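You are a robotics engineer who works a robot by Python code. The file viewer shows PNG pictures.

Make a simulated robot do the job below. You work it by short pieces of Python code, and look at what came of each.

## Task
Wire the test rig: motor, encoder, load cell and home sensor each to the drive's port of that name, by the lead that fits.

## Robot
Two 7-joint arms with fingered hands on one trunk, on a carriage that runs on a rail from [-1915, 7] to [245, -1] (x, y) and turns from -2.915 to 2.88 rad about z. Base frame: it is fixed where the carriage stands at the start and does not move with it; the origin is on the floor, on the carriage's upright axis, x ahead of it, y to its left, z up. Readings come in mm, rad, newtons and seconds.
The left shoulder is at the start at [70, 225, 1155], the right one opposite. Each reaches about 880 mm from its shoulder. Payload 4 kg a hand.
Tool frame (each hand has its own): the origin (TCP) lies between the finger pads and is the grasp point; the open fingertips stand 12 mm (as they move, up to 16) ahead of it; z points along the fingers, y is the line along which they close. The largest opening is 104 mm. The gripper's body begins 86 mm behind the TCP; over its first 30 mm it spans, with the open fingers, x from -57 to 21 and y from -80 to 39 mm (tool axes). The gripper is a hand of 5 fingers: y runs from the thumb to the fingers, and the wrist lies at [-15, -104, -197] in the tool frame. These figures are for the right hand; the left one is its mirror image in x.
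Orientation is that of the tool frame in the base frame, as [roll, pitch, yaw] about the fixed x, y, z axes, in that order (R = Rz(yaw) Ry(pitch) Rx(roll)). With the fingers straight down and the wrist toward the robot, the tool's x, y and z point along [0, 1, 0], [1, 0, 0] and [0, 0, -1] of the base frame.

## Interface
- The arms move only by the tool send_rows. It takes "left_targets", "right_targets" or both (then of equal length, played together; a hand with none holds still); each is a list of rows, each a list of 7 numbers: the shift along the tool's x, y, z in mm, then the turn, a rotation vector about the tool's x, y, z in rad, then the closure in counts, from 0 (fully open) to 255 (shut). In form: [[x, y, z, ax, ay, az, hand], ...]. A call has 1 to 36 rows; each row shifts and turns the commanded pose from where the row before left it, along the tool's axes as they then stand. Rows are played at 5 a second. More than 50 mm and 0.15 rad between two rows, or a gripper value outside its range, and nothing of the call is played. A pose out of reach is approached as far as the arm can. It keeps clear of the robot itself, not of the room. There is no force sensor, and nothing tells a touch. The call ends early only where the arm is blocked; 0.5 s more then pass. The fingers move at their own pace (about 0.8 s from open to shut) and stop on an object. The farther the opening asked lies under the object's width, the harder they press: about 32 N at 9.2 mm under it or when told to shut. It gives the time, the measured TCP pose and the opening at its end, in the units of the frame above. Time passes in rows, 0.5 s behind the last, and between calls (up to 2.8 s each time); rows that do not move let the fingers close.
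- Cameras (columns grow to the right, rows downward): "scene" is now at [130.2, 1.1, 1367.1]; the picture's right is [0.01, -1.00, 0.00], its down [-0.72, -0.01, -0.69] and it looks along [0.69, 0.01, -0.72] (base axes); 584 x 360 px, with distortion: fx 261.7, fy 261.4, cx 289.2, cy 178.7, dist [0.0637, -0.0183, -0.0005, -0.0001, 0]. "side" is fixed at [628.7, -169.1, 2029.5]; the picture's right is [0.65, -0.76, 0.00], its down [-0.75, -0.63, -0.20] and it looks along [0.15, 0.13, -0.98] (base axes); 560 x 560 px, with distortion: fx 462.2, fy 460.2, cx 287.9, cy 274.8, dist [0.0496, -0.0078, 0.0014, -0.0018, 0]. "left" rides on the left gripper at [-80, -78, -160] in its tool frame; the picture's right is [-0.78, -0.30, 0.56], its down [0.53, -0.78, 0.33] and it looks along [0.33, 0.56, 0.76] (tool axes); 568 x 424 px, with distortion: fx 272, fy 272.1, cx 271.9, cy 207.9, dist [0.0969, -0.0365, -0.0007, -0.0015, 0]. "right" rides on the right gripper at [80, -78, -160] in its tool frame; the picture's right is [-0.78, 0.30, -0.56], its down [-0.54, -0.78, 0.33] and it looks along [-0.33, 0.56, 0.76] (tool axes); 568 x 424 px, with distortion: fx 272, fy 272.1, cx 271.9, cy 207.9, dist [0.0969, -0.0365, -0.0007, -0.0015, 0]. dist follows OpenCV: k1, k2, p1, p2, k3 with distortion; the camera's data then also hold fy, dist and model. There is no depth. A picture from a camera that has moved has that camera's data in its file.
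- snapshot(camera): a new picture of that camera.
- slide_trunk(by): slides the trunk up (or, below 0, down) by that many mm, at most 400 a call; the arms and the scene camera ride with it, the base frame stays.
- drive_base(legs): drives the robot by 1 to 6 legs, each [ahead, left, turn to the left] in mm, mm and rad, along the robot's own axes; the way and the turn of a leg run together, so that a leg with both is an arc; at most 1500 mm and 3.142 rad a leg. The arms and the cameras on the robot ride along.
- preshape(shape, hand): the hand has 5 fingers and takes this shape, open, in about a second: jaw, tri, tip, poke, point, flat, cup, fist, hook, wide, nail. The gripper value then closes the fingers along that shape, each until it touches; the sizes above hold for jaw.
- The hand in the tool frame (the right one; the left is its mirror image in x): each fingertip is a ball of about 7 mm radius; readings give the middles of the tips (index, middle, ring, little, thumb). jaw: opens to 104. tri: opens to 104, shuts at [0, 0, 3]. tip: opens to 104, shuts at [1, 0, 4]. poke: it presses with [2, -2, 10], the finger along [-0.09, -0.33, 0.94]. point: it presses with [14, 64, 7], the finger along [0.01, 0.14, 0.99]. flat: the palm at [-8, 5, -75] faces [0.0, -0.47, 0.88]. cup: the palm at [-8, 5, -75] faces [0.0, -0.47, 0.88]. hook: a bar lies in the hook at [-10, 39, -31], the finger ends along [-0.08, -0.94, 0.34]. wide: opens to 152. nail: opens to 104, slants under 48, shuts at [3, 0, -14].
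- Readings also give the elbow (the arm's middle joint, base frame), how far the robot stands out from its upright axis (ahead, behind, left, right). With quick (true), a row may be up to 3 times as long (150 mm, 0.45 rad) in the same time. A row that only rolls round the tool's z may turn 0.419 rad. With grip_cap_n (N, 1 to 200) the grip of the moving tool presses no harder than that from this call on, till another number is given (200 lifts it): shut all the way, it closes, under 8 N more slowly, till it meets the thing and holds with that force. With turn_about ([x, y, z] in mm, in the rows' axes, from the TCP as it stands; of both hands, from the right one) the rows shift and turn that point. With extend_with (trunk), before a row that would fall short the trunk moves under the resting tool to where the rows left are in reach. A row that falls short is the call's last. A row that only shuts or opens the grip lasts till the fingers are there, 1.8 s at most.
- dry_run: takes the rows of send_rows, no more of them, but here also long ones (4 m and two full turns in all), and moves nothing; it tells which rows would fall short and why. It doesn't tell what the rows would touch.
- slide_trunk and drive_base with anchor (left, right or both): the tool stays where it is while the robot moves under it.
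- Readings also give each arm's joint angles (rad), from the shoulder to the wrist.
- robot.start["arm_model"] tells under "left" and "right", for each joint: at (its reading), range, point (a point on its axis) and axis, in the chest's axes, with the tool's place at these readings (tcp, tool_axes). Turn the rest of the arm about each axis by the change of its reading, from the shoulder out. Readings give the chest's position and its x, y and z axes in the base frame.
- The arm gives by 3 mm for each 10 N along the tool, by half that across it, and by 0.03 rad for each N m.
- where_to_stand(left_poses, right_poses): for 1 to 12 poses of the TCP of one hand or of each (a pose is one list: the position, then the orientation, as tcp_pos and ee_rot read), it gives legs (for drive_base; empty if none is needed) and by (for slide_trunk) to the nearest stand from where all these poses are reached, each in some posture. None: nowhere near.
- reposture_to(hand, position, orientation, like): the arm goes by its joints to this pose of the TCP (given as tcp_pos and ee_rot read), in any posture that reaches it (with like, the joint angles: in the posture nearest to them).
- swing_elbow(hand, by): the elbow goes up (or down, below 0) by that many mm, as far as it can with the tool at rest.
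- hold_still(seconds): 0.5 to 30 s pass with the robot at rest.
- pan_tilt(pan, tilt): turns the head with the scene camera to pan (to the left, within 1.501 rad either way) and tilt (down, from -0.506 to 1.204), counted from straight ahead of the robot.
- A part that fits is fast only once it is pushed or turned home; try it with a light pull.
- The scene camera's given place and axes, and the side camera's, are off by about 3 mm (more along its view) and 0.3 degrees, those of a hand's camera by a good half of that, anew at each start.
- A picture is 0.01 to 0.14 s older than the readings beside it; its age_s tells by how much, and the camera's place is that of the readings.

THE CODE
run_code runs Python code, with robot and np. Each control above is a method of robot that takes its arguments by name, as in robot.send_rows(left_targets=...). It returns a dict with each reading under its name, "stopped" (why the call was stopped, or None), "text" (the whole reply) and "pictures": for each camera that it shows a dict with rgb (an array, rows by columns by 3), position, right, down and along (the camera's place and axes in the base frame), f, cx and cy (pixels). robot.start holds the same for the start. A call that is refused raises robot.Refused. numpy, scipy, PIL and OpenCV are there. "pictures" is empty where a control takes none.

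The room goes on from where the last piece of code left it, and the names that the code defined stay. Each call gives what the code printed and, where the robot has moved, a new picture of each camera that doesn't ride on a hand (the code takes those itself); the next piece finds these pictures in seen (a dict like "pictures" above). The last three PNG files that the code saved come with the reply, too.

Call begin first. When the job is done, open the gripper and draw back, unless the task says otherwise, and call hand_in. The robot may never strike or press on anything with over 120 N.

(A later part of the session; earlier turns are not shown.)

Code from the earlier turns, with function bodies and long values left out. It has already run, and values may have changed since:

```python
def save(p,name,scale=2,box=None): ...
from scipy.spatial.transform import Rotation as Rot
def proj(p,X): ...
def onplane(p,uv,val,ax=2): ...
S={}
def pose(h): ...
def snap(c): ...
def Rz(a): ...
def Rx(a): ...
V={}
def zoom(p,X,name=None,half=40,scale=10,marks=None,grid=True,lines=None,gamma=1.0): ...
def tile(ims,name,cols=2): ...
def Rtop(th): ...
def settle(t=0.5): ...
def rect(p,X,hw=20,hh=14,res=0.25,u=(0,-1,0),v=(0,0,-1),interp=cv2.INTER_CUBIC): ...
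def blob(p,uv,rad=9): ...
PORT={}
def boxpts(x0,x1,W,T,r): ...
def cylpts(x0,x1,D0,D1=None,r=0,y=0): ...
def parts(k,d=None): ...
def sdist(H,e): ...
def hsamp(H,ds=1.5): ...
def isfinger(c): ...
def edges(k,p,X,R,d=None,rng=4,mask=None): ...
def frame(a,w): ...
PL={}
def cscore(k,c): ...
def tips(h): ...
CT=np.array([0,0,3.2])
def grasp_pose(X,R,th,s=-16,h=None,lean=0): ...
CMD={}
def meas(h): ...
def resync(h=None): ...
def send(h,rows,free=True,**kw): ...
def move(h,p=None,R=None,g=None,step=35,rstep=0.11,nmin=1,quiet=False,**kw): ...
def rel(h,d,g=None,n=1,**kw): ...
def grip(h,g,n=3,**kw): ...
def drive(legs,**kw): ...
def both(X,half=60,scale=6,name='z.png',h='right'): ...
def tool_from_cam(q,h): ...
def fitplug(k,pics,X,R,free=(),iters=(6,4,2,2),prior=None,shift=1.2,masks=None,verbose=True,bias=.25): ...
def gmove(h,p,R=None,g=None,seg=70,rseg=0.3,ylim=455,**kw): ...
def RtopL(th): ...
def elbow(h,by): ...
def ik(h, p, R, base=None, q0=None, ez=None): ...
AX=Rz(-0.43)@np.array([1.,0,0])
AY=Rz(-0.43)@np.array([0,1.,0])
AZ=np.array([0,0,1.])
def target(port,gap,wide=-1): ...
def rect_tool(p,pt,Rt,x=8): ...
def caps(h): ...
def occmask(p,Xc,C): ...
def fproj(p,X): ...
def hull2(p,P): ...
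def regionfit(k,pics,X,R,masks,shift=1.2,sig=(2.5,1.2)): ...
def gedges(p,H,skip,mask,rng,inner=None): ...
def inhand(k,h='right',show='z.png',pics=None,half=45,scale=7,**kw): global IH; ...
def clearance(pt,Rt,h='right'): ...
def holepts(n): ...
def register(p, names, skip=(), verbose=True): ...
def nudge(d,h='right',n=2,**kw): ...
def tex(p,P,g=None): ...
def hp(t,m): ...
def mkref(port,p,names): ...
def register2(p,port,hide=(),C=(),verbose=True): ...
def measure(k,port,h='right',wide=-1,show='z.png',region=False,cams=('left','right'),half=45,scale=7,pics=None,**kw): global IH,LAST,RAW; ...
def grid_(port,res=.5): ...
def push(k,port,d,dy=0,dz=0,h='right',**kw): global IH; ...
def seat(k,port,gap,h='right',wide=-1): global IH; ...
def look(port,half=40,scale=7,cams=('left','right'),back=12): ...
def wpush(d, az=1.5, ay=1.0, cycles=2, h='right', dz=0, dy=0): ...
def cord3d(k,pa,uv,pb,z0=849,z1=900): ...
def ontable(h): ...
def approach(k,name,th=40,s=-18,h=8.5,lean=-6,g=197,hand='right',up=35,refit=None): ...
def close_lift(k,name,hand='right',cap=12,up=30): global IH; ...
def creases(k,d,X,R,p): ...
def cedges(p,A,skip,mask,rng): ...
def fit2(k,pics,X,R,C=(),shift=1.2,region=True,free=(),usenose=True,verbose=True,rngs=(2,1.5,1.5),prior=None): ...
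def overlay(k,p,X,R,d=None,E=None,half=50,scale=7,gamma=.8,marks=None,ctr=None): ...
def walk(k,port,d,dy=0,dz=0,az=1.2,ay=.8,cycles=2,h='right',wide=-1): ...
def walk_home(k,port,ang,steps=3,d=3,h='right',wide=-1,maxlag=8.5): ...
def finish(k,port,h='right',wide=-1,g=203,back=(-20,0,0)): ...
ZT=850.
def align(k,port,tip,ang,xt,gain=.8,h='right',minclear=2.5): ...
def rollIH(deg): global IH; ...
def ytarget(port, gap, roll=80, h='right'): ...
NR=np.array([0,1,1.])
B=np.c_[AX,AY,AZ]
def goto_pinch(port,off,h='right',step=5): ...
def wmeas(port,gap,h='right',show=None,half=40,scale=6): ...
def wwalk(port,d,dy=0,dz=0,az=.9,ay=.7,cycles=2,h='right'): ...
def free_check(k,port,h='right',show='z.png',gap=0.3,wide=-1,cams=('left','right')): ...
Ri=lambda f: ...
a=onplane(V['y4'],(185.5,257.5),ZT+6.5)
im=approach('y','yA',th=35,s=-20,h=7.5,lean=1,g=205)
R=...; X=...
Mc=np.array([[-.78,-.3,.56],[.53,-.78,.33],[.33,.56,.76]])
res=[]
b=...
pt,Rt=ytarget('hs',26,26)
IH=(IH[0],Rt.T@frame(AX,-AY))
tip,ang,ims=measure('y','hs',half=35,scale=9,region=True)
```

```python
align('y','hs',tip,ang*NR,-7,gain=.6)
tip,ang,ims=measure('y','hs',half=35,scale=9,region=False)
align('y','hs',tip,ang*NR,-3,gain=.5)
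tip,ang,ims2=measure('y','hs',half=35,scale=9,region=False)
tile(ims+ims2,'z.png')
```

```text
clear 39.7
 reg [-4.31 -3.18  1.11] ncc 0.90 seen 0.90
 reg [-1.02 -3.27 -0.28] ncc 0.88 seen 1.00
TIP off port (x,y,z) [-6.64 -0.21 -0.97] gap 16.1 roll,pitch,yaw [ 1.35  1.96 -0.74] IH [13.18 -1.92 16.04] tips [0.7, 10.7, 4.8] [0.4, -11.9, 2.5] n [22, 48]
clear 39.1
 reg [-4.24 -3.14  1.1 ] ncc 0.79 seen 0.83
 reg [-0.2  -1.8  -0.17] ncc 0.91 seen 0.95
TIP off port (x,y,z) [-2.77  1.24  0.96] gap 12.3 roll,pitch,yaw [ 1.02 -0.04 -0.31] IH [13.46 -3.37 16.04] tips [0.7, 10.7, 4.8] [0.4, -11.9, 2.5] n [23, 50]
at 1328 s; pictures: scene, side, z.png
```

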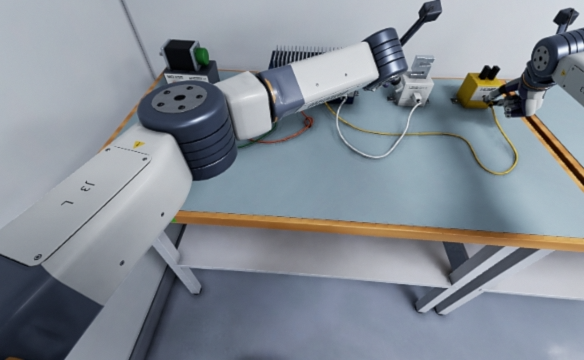

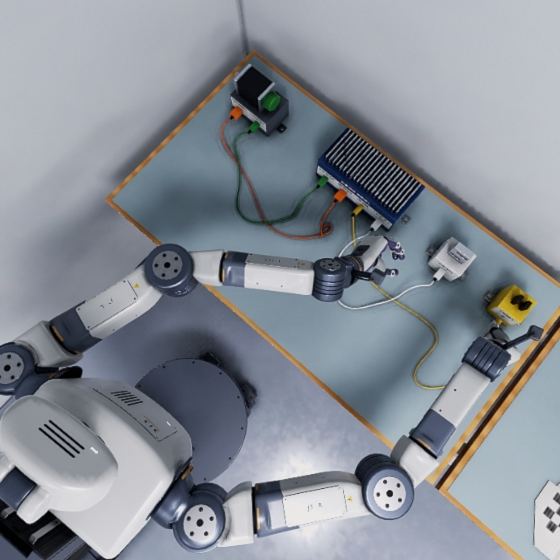

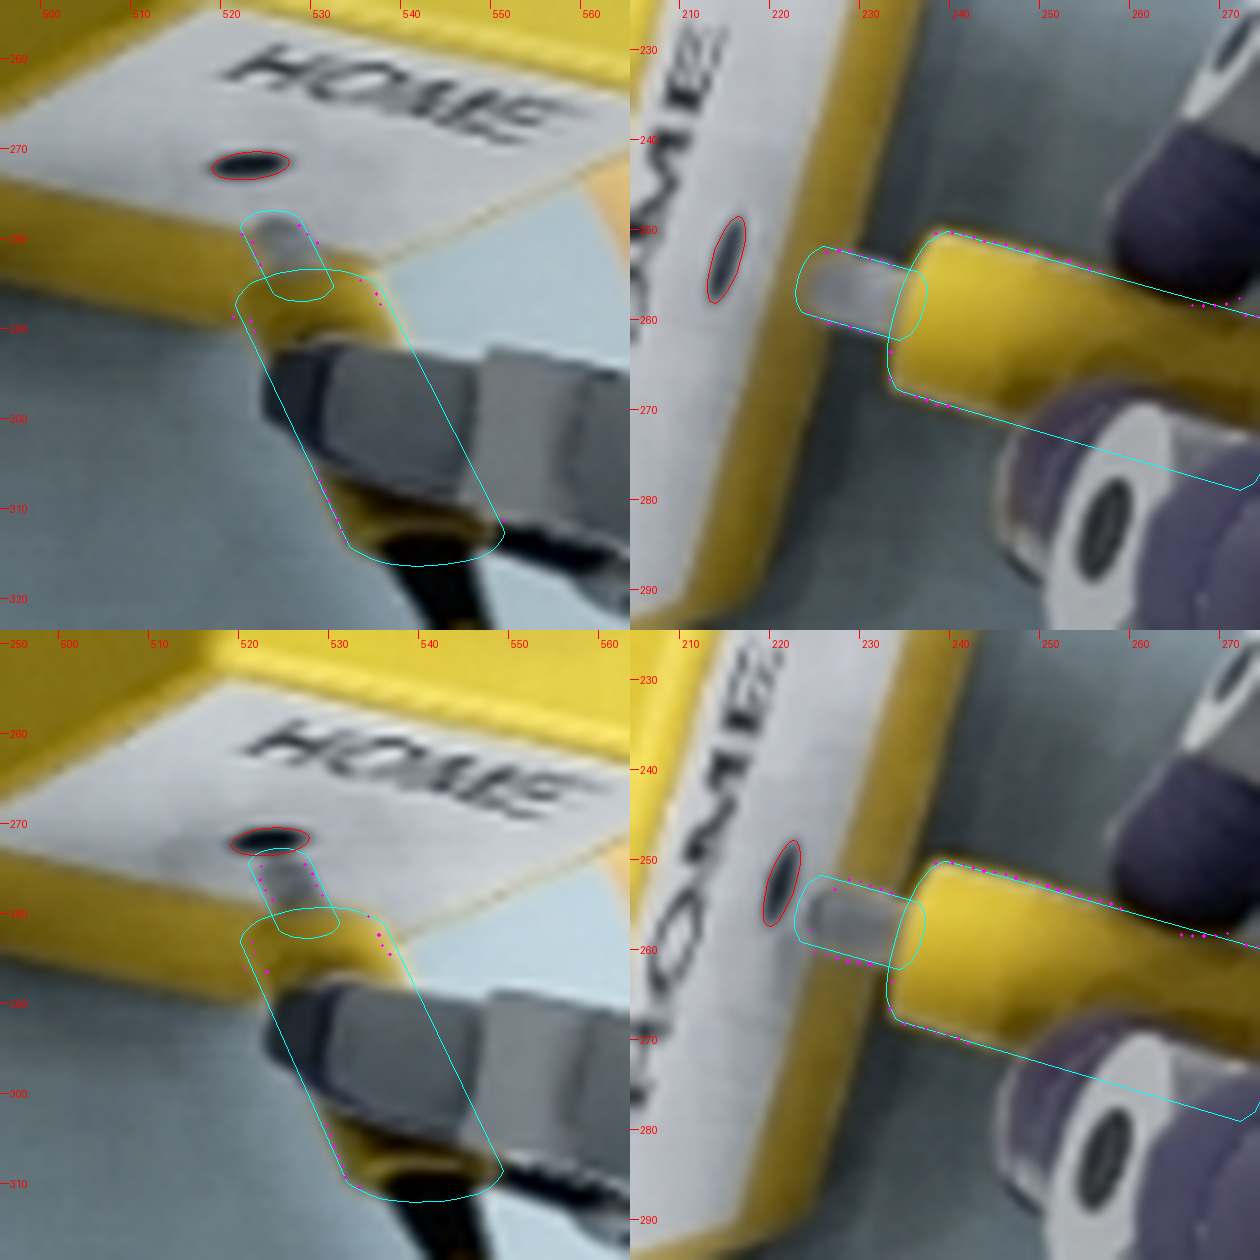

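```python
def ymeas(port,gap,h='right',show=None,half=35,scale=7):
    seat('y',port,gap,h)
    pr=lambda X,R:np.r_[((X-PORT[port])@np.c_[AY,AZ])/.6,Rot.from_matrix(R@frame(AX,-AY).T).as_rotvec()/.1]
    return measure('y',port,h=h,usenose=False,region=False,show=show,half=half,scale=scale,prior=pr)
def ywalk(port,d,dy=0,dz=0,az=.8,ay=.7,cycles=2,h='right'):
    gap=-(LAST[0]-PORT[port])@AX
    wpush(d,az=az,ay=ay,cycles=cycles,h=h,dy=dy,dz=dz)
    return ymeas(port,max(0,gap-max(d,0)*.45),h)
nudge((1.5,-1.0,-.7),quiet=True)
tip,ang,ims=measure('y','hs',half=35,scale=7,region=False,show=None)
if abs(tip[1])<.9 and abs(tip[2])<.9:
    nudge((0.8,-tip[1]*.7,-tip[2]*.7),quiet=True)
    wpush(6,az=.35,ay=.35,cycles=1)
    tip,ang,im2=ymeas('hs',6.3);ims+=im2
tile(ims,'z.png',4);print(S['right_width'])
```

```text
reg [-4.34 -3.05  1.19] ncc 0.79 seen 0.79
 reg [-1.27 -1.2  -0.02] ncc 0.91 seen 0.91
TIP off port (x,y,z) [-1.24 -0.74  0.32] gap 10.7 roll,pitch,yaw [ 0.56  1.06 -0.33] IH [13.87 -2.6  15.54] tips [0.7, 10.7, 4.8] [0.4, -11.9, 2.5] n [20, 43]
lag [-0.86 -2.52 -1.51] [1.2, 9.9, 4.1] [-1.1, -11.2, 2.2]
 reg [-4.17 -3.23  1.04] ncc 0.82 seen 0.72
 reg [-1.57 -2.86  0.91] ncc 0.88 seen 0.83
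TIP off port (x,y,z) [ 3.23  0.06 -0.96] gap 6.2 roll,pitch,yaw [-0.11  0.37  3.46] IH [11.49 -1.77 14.89] tips [1.2, 9.9, 4.1] [-1.1, -11.2, 2.2] n [13, 39]
8.3
at 1332 s; pictures: scene, side, z.png
```

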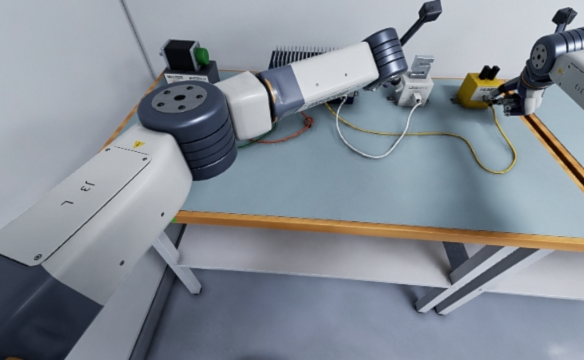

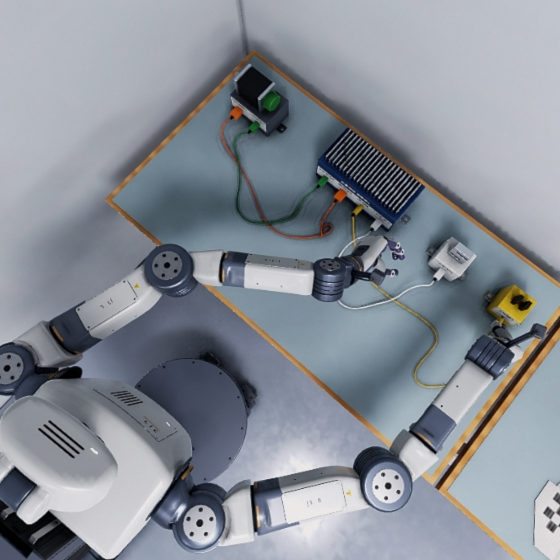

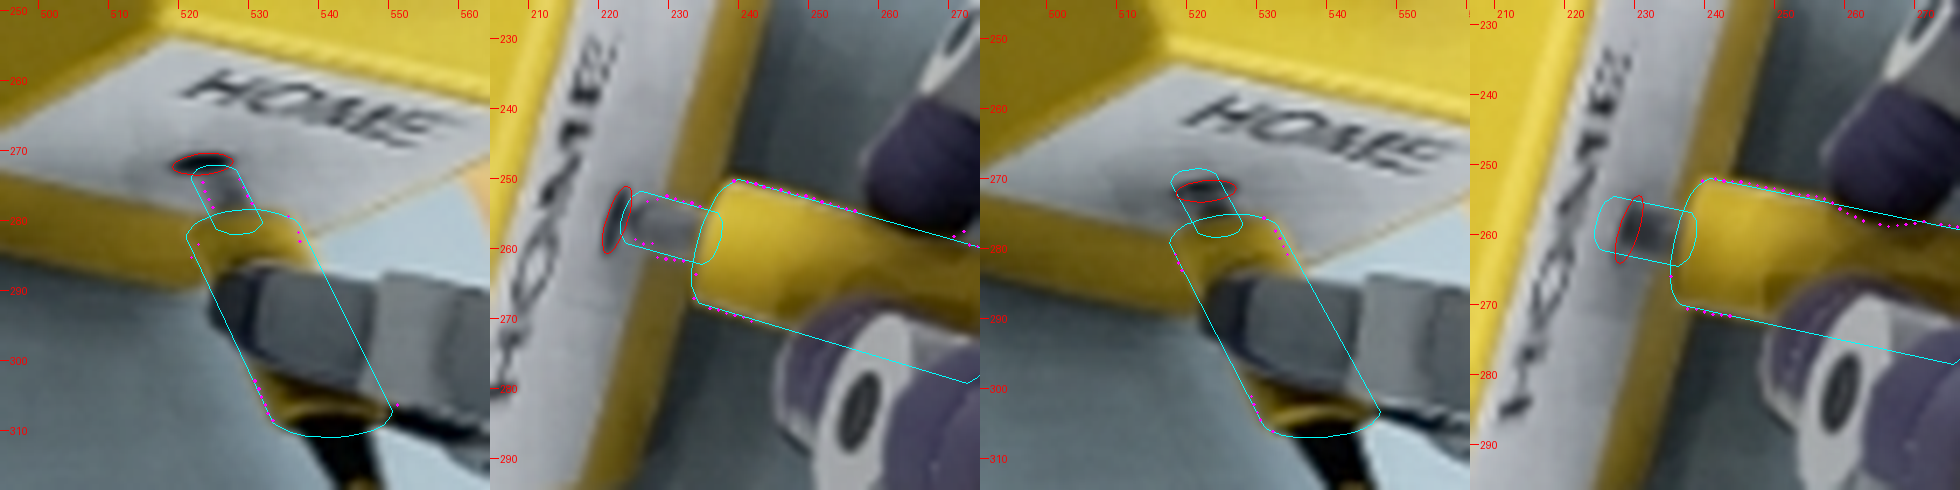

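```python
tip,ang,im=ywalk('hs',3,dy=2,dz=.3,cycles=1);print(S['right_width'])
tip,ang,im2=ywalk('hs',3,dz=.2-np.clip(ang[1],-4,4)*.3,dy=.5+np.clip(ang[2],-4,4)*.35);print(S['right_width'])
tile(im+im2,'z.png',4)
```

```text
lag [-2.18 -1.31  0.09] [2.4, 9.7, 4.8] [0.6, -9.7, 3.1]
 reg [-4.78 -3.    0.4 ] ncc 0.81 seen 0.67
 reg [-1.42 -2.14  0.48] ncc 0.87 seen 0.80
TIP off port (x,y,z) [ 4.66  0.08 -0.55] gap 4.8 roll,pitch,yaw [0.6  1.03 3.17] IH [10.86 -0.12 13.11] tips [2.4, 9.7, 4.8] [0.6, -9.7, 3.1] n [13, 22]
6.3
lag [-2.88 -3.4   0.4 ] [0.0, 9.9, 4.4] [1.4, -10.8, 3.0]
 reg [-4.04 -2.94  0.46] ncc 0.79 seen 0.59
 reg [-1.34 -3.16 -0.86] ncc 0.87 seen 0.78
TIP off port (x,y,z) [ 5.65 -0.41 -0.02] gap 3.8 roll,pitch,yaw [-0.12  1.03 -0.65] IH [ 9.96  0.92 10.93] tips [0.0, 9.9, 4.4] [1.4, -10.8, 3.0] n [12, 27]
7.3
at 1338 s; pictures: scene, side, z.png
```

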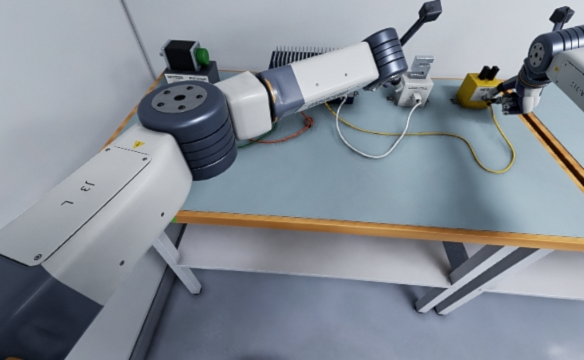

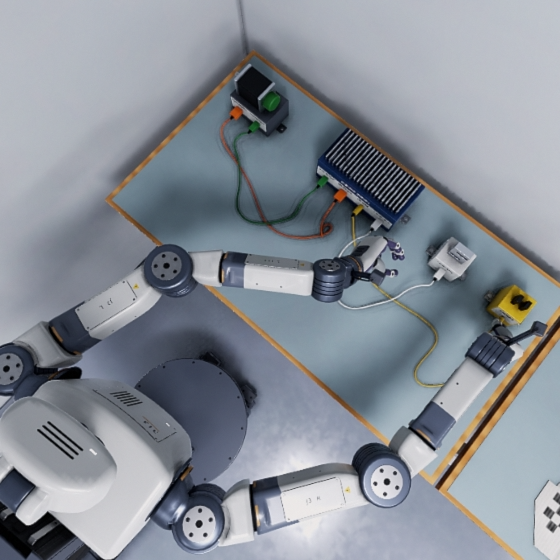

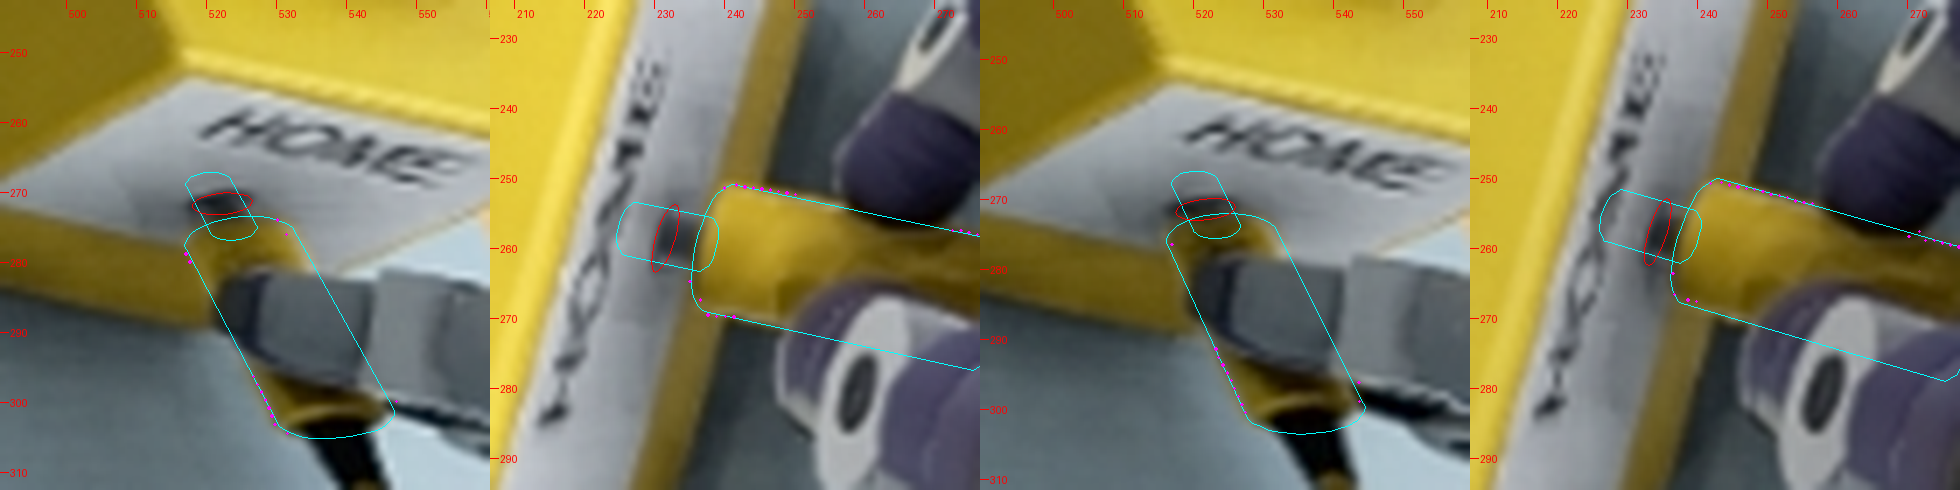

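```python
nudge((-4.5,-2.8,0),n=3,quiet=True)
grip('right',208,n=4)
tip,ang,im=ymeas('hs',3.8,show='z.png',scale=9)
pt,Rt=CMD['right'];off=(pt+Rt@CT-LAST[0])@B;print('pinch centre rel plug',off,pose('right')[0]-pt,S['right_joint angles'])
```

```text
right width 18.6 tips [-0.3, 17.4, 4.4] [-8.1, -4.3, -48.0] [-0.2, -16.9, 3.1]
 reg [-2.63 -2.33 -0.04] ncc 0.31 seen 0.57
 reg [-1.29 -2.26 -0.41] ncc 0.87 seen 0.78
TIP off port (x,y,z) [6.01 0.14 1.07] gap 3.4 roll,pitch,yaw [-0.36 -7.97  0.24] IH [12.87 -1.8  15.29] tips [-0.3, 17.4, 4.4] [-0.2, -16.9, 3.1] n [10, 55]
pinch centre rel plug [-17.55  -2.44   1.03] [ 0.72  0.89 -0.4 ] [1.487, 0.799, -1.408, 0.728, -1.984, 1.1, -1.157]
at 1342 s; pictures: scene, side, z.png
```

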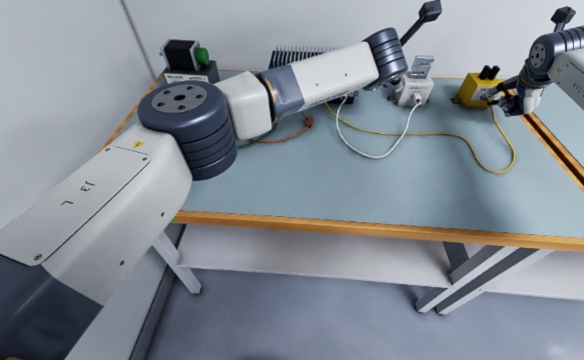

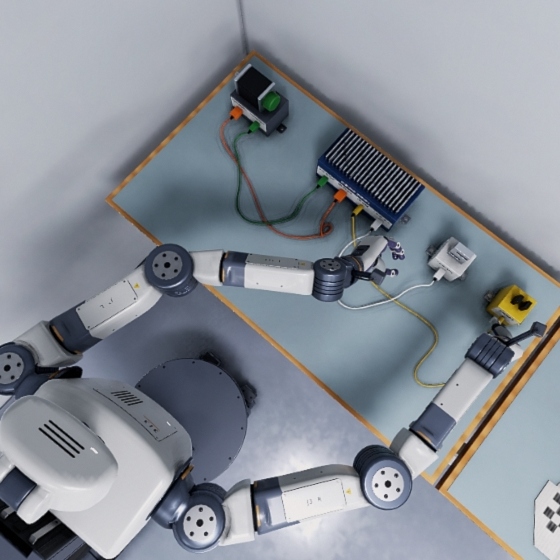

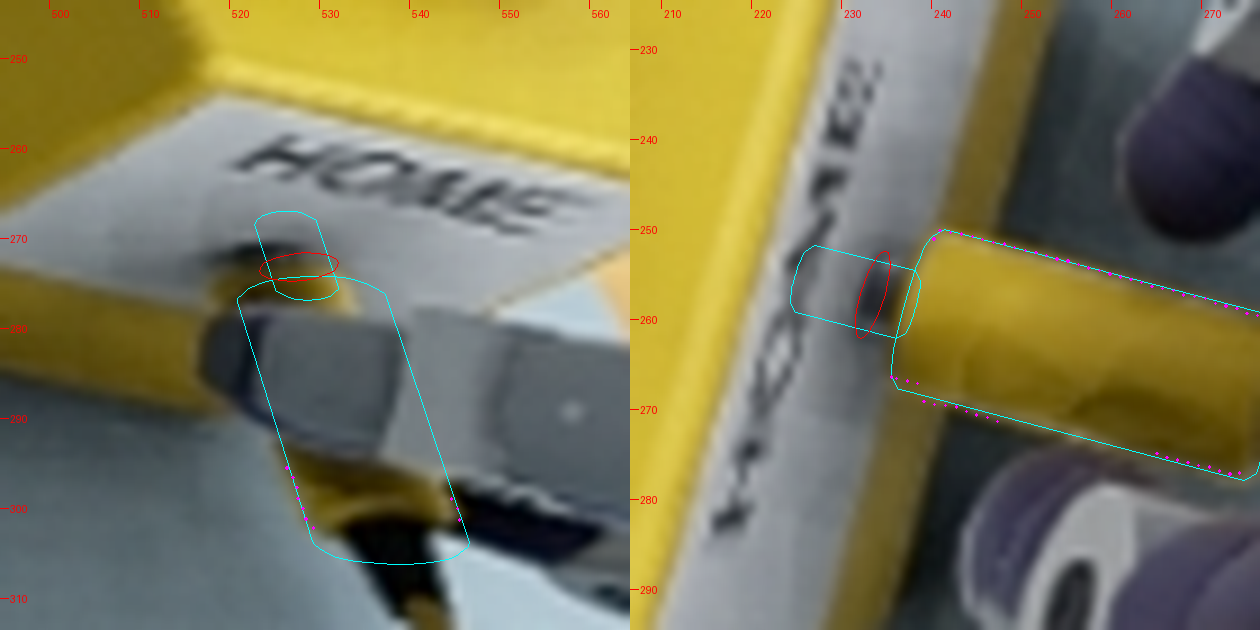

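```python
nudge((-3,1.6,-3.3),n=3,quiet=True)
grip('right',255,n=4,grip_cap_n=14)
tip,ang,im0=ymeas('hs',3.8)
tip,ang,im=ywalk('hs',6,dz=.3,dy=1.8);print(S['right_width'])
tile(im0+im,'z.png',4)
```

```text
right width 7.3 tips [0.6, 10.2, 3.0] [-8.2, -3.1, -58.5] [0.1, -12.0, 3.4]
 reg [-4.57 -3.97  2.28] ncc 0.78 seen 0.65
 reg [-2.02 -2.93 -0.1 ] ncc 0.89 seen 0.79
TIP off port (x,y,z) [ 5.45  0.11 -0.57] gap 4.0 roll,pitch,yaw [0.14 1.1  0.99] IH [16.91 -1.62 13.8 ] tips [0.6, 10.2, 3.0] [0.1, -12.0, 3.4] n [10, 44]
lag [-3.59 -2.02 -0.3 ] [0.6, 10.2, 3.0] [-0.8, -11.1, 1.4]
 reg [-4.92 -2.77 -0.48] ncc 0.79 seen 0.63
 reg [-1.63 -2.33 -0.19] ncc 0.88 seen 0.75
TIP off port (x,y,z) [ 9.32  0.6  -0.56] gap 0.2 roll,pitch,yaw [-0.19 -0.3   4.16] IH [15.43  0.27 12.27] tips [0.6, 10.2, 3.0] [-0.8, -11.1, 1.4] n [15, 36]
7.2
at 1349 s; pictures: scene, side, z.png
```

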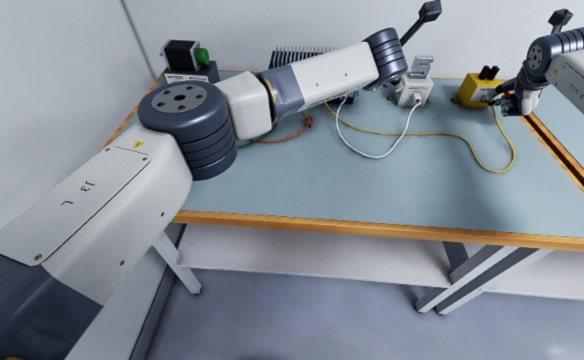

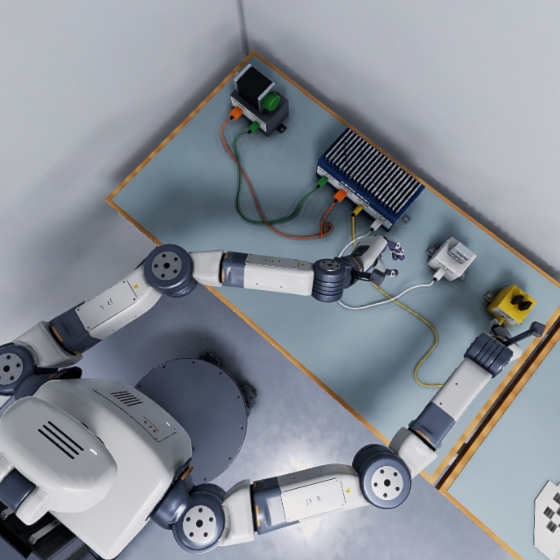

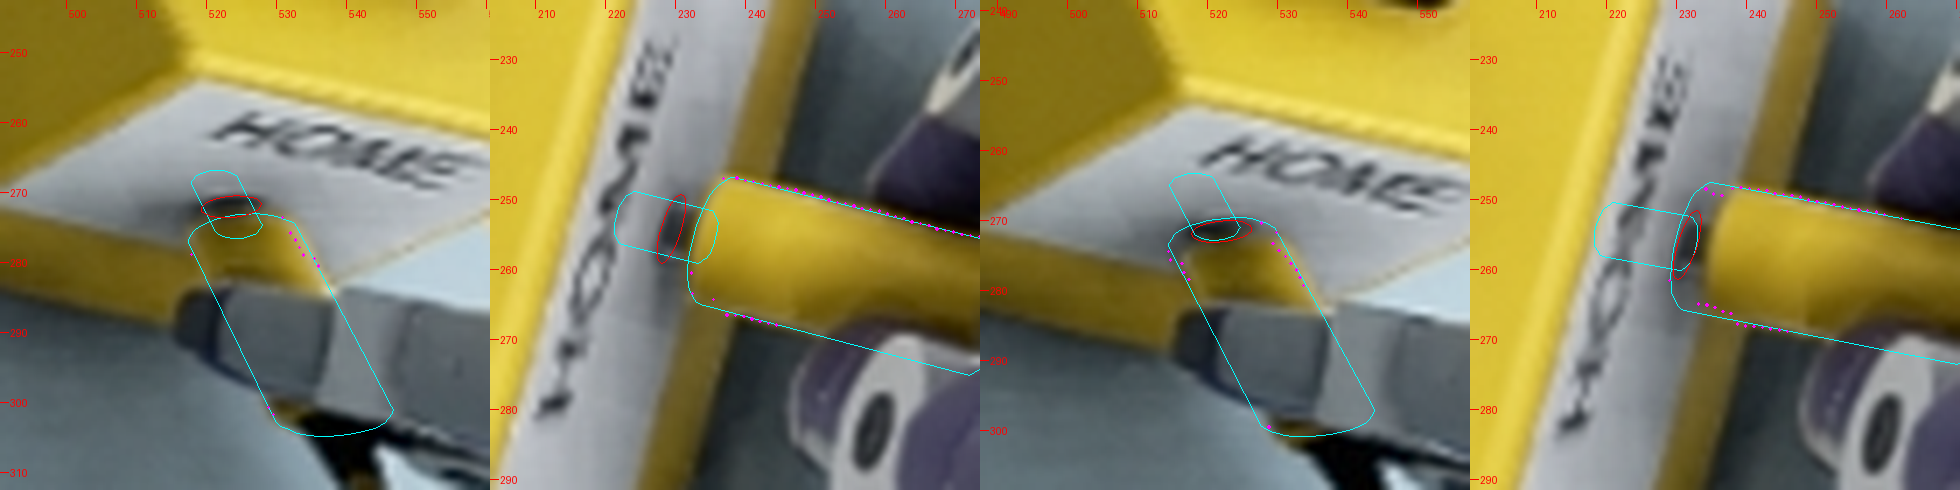

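```python
from scipy.ndimage import map_coordinates
def ygap(p,port):
    c=np.array(p['position'])-PORT[port];n=c-AX*(c@AX);n/=np.linalg.norm(n);t=np.cross(AX,n);s=np.arange(-4,12,.1);g=[]
    rgb=p['rgb'].astype(float);Y=(rgb[...,0]+rgb[...,1]-2*rgb[...,2])/(rgb.sum(2)+30)
    for a in (-.5,0,.5):
        uv=np.array([proj(p,PORT[port]-AX*x+6.5*(n*np.cos(a)+t*np.sin(a))) for x in s]);y=map_coordinates(Y,[uv[:,1],uv[:,0]],order=1)
        th=(np.median(y[-30:])+y.min())/2;i=np.where(y<th)[0].max();g.append(s[i])
    return float(np.mean(g))
def ymeas(port,gap,h='right',show=None,half=35,scale=7):
    settle();pics=[snap('left'),snap('right')];body,_,_=parts('y');R0=frame(AX,-AY)
    q=register2(pics[1],port,[hull2(pics[1],PORT[port]-AX*2+body@R0.T)],caps(h));g=ygap(q,port);print('COLOUR GAP %.1f'%g)
    seat('y',port,g,h)
    pr=lambda X,R:np.r_[((X-PORT[port])@np.c_[AY,AZ])/.6,Rot.from_matrix(R@R0.T).as_rotvec()/.1,((PORT[port]-X)@AX-g)/.15]
    return measure('y',port,h=h,usenose=False,region=False,show=show,half=half,scale=scale,prior=pr,pics=pics)
tip,ang,im0=ymeas('hs',3)
tip,ang,im=ywalk('hs',2,dz=-np.clip(ang[1],-4,4)*.2,dy=.6+np.clip(ang[2],-4,4)*.35);print(S['right_width'])
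tile(im0+im,'z.png',4)
```

```text
reg [-1.68 -2.34 -0.14] ncc 0.86 seen 0.86
COLOUR GAP 3.5
 reg [-4.93 -2.74 -0.49] ncc 0.80 seen 0.67
 reg [-1.64 -2.32 -0.17] ncc 0.87 seen 0.78
TIP off port (x,y,z) [ 5.93  0.04 -1.07] gap 3.5 roll,pitch,yaw [-0.41  2.74  3.13] IH [12.81  0.63 10.12] tips [0.6, 10.2, 3.0] [-0.8, -11.1, 1.4] n [13, 33]
lag [-2.8  -2.19 -0.65] [0.6, 10.2, 3.0] [0.9, -12.5, 3.9]
 reg [-2.27 -2.29  0.2 ] ncc 0.83 seen 0.86
COLOUR GAP 0.6
 reg [-4.91 -2.8  -0.46] ncc 0.80 seen 0.56
 reg [-2.25 -2.28  0.24] ncc 0.85 seen 0.74
TIP off port (x,y,z) [ 8.94 -0.34 -0.43] gap 0.6 roll,pitch,yaw [-0.44  2.61 -1.6 ] IH [14.58  1.28  9.42] tips [0.6, 10.2, 3.0] [0.9, -12.5, 3.9] n [5, 45]
7.3
at 1353 s; pictures: scene, side, z.png
```

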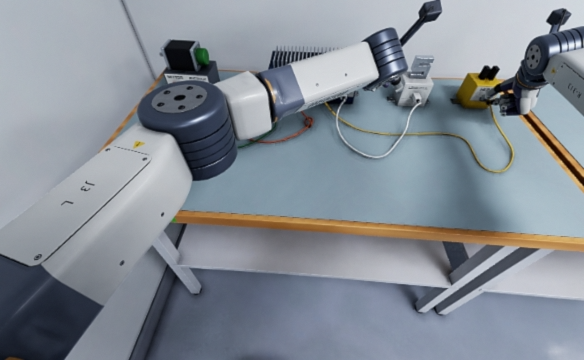

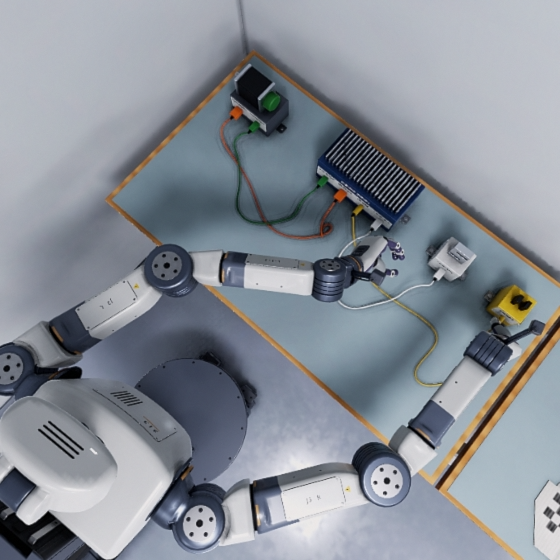

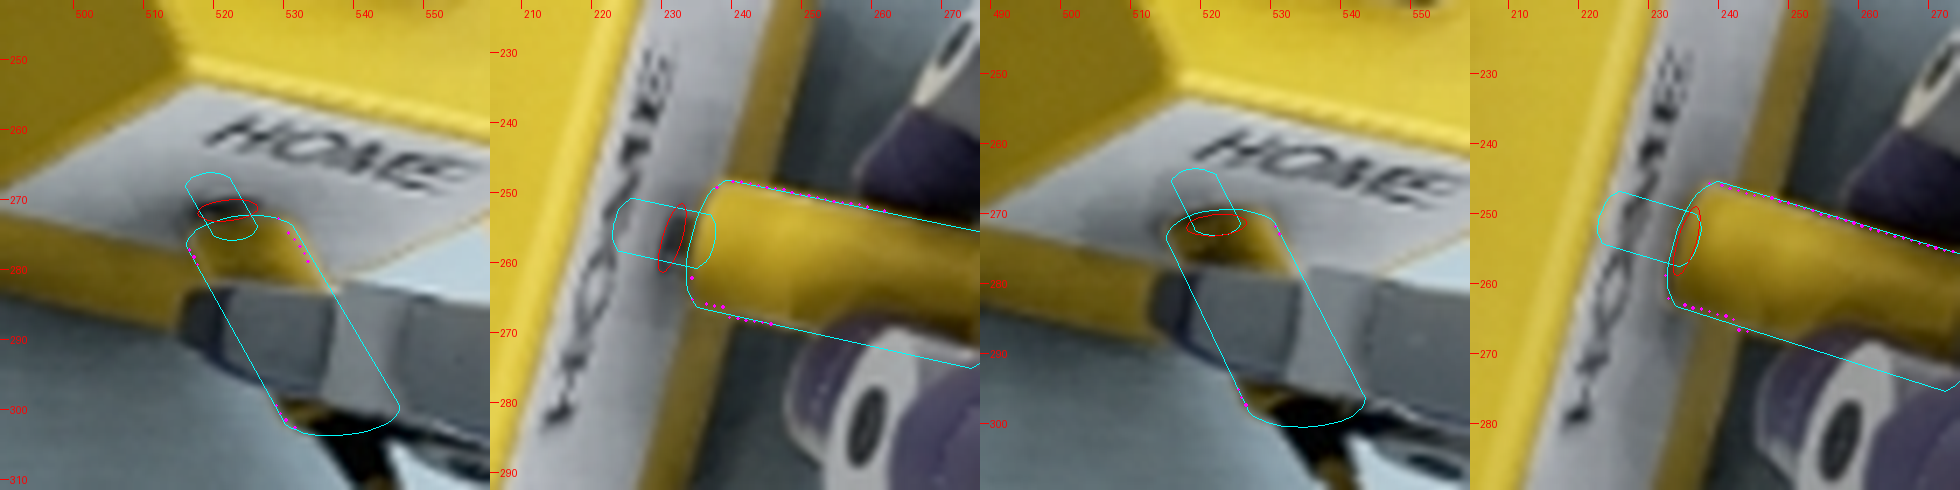

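```python
tip,ang,im=ywalk('hs',2.5,dz=-.5,dy=.2,az=.7,ay=.6);print(S['right_width'])
tip,ang,im2=ywalk('hs',1.5,dz=-np.clip(ang[1],-4,4)*.2,dy=.3+np.clip(ang[2],-4,4)*.3,az=.6,ay=.5,cycles=1);print(S['right_width'])
tile(im+im2,'z.png',4)
```

```text
lag [-4.51 -1.99 -0.15] [0.6, 10.2, 3.0] [0.9, -12.5, 3.9]
 reg [-2.37 -2.66 -0.75] ncc 0.86 seen 0.86
COLOUR GAP 0.1
 reg [-5.06 -2.58 -0.36] ncc 0.78 seen 0.53
 reg [-2.36 -2.66 -0.72] ncc 0.87 seen 0.73
TIP off port (x,y,z) [ 9.48 -0.34 -0.3 ] gap 0.0 roll,pitch,yaw [-0.54  1.76 -1.12] IH [13.33  1.32  7.8 ] tips [0.6, 10.2, 3.0] [0.9, -12.5, 3.9] n [7, 42]
7.3
lag [-3.7  -2.64  0.3 ] [5.1, 9.4, 3.6] [-0.3, -12.0, 2.1]
 reg [-1.95 -2.61  0.1 ] ncc 0.82 seen 0.86
COLOUR GAP -0.1
 reg [-5.06 -2.52 -0.34] ncc 0.77 seen 0.53
 reg [-1.96 -2.64  0.15] ncc 0.85 seen 0.72
TIP off port (x,y,z) [ 9.65 -0.36 -0.19] gap -0.2 roll,pitch,yaw [-0.63  1.13 -0.48] IH [12.48  1.25  6.71] tips [5.1, 9.4, 3.6] [-0.3, -12.0, 2.1] n [7, 34]
8.4
at 1359 s; pictures: scene, side, z.png
```

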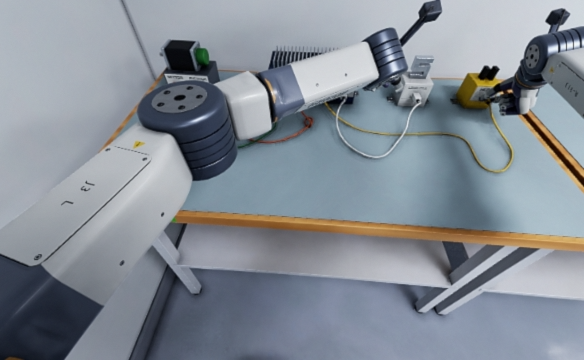

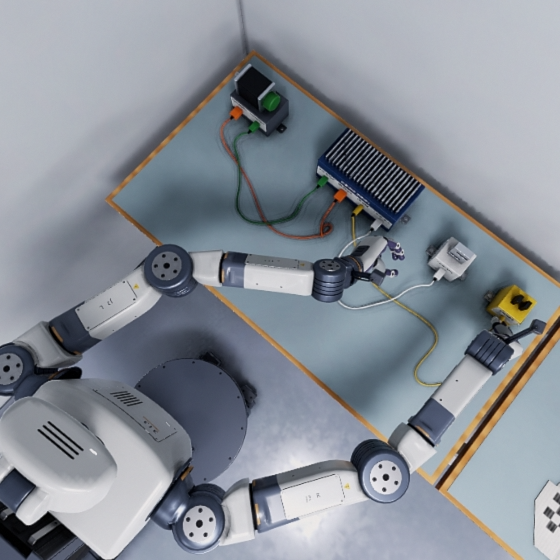

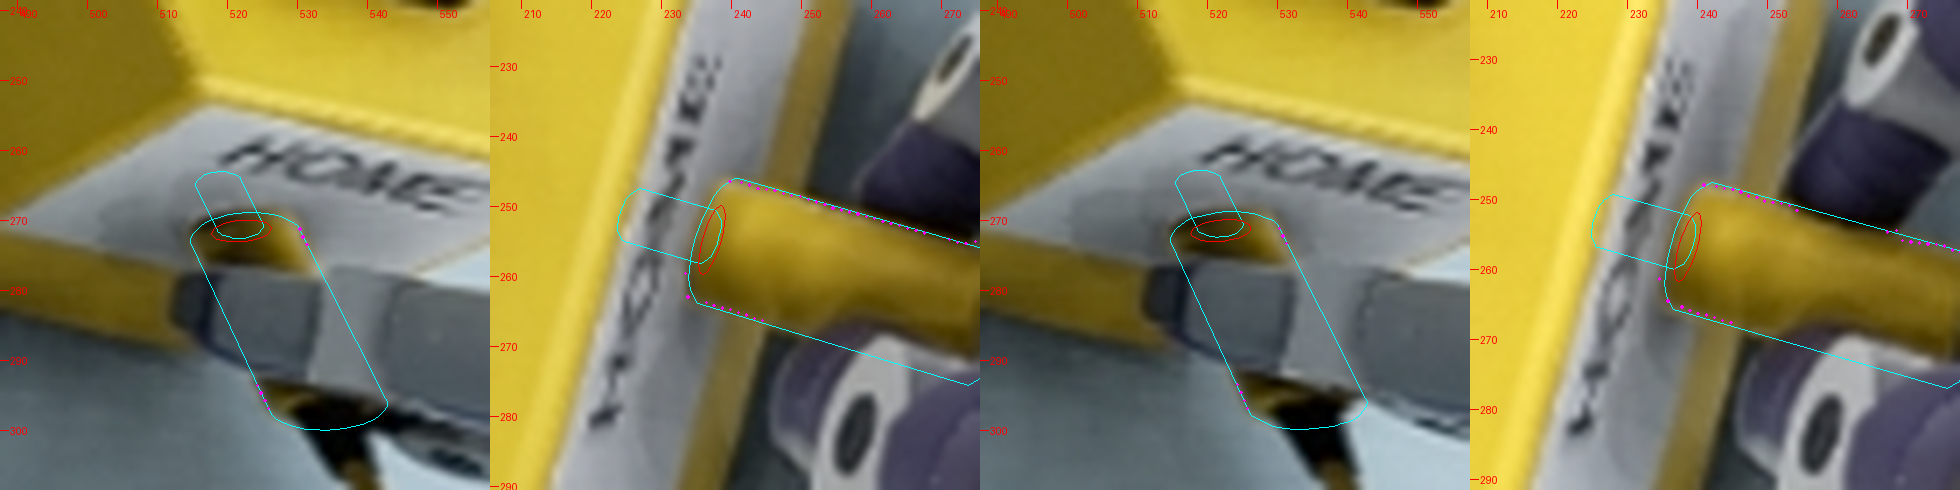

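```python
nudge((-4,-2.4,0),n=3,quiet=True)
grip('right',255,n=3,grip_cap_n=3);nudge((-3.5,0,0),n=3)
grip('right',204,n=4)
nudge((-10,-7,15),n=4,quiet=True)
tip,ang,im=ymeas('hs',0,scale=9)
nudge((-20,-8,30),n=3,quiet=True)
tip,ang,im2=ymeas('hs',0,scale=9)
tile(im+im2,'z.png')
```

```text
right width 9.3 tips [1.4, 11.3, 3.1] [-7.9, -2.9, -56.5] [1.5, -13.2, 2.4]
right at [1045.8 -484.1  891.1] err [ 1.6   0.64 -0.1 ] rot err 0.004 w 7.9 elbow [597.6, -428.0, 1068.5]
right width 18.8 tips [-0.3, 16.7, 4.0] [-9.0, -2.5, -48.7] [0.2, -18.6, 3.0]
 reg [-2.11 -2.03 -0.73] ncc 0.87 seen 0.85
COLOUR GAP 0.3
 reg [-4.53 -3.58  0.79] ncc 0.77 seen 0.56
 reg [-2.11 -2.04 -0.71] ncc 0.87 seen 0.73
TIP off port (x,y,z) [ 9.21 -0.14  0.46] gap 0.3 roll,pitch,yaw [ 0.12 -0.46 -1.47] IH [15.74 -1.19 30.88] tips [-0.3, 16.7, 4.0] [0.2, -18.6, 3.0] n [23, 48]
 reg [-1.57 -0.32 -0.9 ] ncc 0.86 seen 0.83
COLOUR GAP 0.6
 reg [-4.51 -3.59  0.8 ] ncc 0.77 seen 0.60
 reg [-1.51 -0.29 -1.06] ncc 0.88 seen 0.71
TIP off port (x,y,z) [ 8.92 -0.01  0.02] gap 0.6 roll,pitch,yaw [ 0.31 -0.85 -1.39] IH [13.05  4.83 67.5 ] tips [-0.3, 16.7, 4.0] [0.2, -18.6, 3.0] n [44, 53]
at 1367 s; pictures: scene, side, z.png
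```

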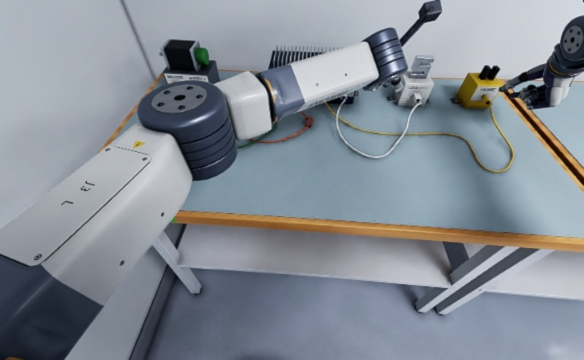

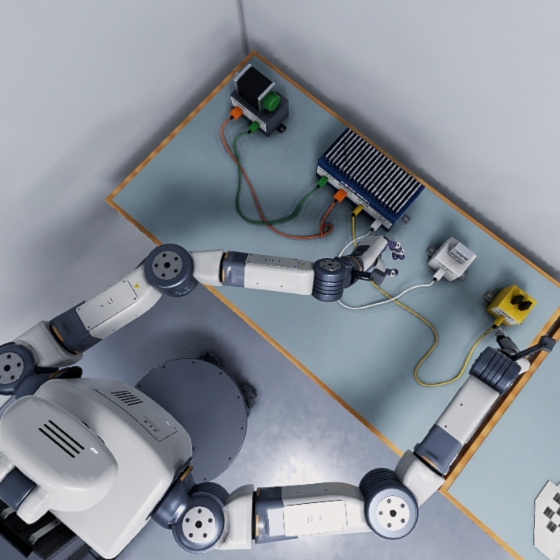

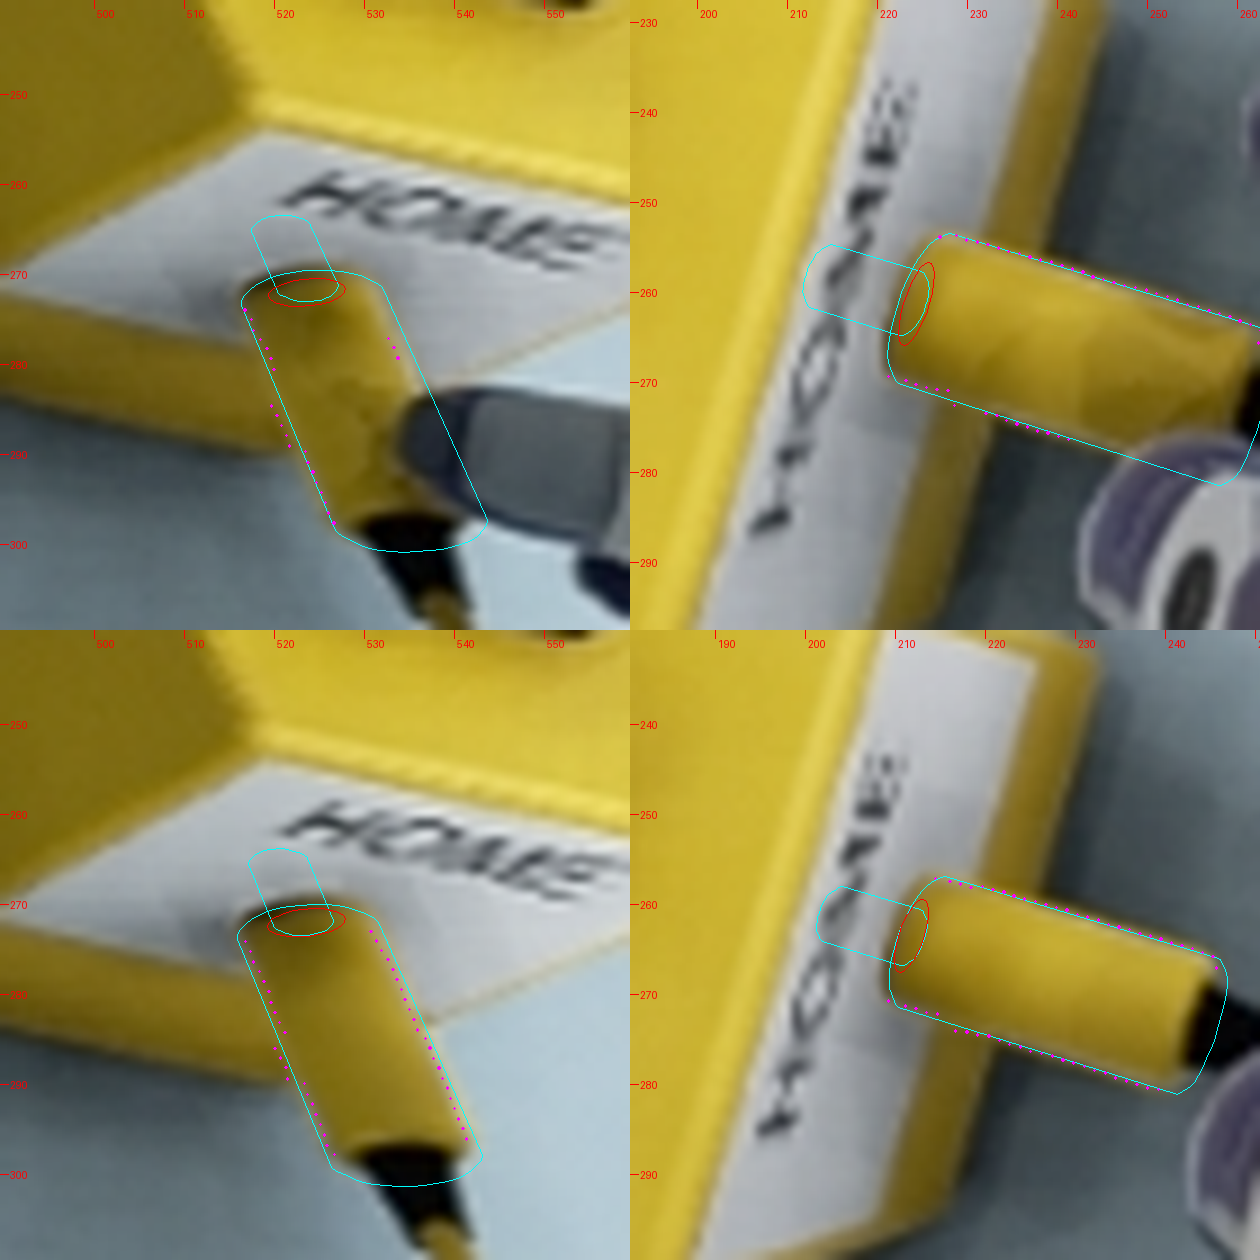

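```python
gmove('left',[960,-120,1060],Rz(-45)@RtopL(45),rseg=.2)
gmove('left',[950,150,1100],Rz(-25)@RtopL(45),rseg=.2)
def graze(h,port,Rg,z=1105,dx=-3,dy=0):
    cam=np.array([80 if h=='right' else -80,-78,-160.]);P=PORT[port]
    o=Rg@cam;p=np.array([P[0]+dx-o[0],P[1]+dy,z-o[2]]);assert p[2]>925 and p[0]<1015,p
    gmove(h,p,Rg,rseg=.2);settle();return snap(h)
gmove('right',[970,-490,980],Rz(10)@Rtop(10),rseg=.2,g=215)
G={}
G['hs']=graze('right','hs',Rz(12)@Rtop(0),dy=-15)
G['lc']=graze('right','lc',Rz(12)@Rtop(0),z=1115,dy=-15)
tile([zoom(G[k],PORT[k]-AX*8,half=35,scale=10,grid=False) for k in('hs','lc')],'z.png')
```

```text
left at [ 960.1 -120.6 1059.5] err [ 0.1 -0.6 -0.5] rot err 0.005 w 22.2 elbow [635.1, 191.6, 1144.6]
left at [ 952.2  150.4 1099.3] err [ 2.2  0.4 -0.7] rot err 0.003 w 22.2 elbow [597.5, 379.3, 1167.0]
right at [ 970.5 -491.3  979.3] err [ 0.5 -1.3 -0.7] rot err 0.005 w 16.8 elbow [585.5, -439.4, 1128.3]
right at [ 999.3 -500.6  945.1] err [-1.23 -1.3   0.1 ] rot err 0.004 w 16.8 elbow [650.0, -326.6, 1118.4]
right at [1001.1 -319.5  955.4] err [-0.78 -0.2   0.4 ] rot err 0.003 w 16.8 elbow [656.7, -303.4, 1128.7]
at 1380 s; pictures: scene, side, z.png
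```

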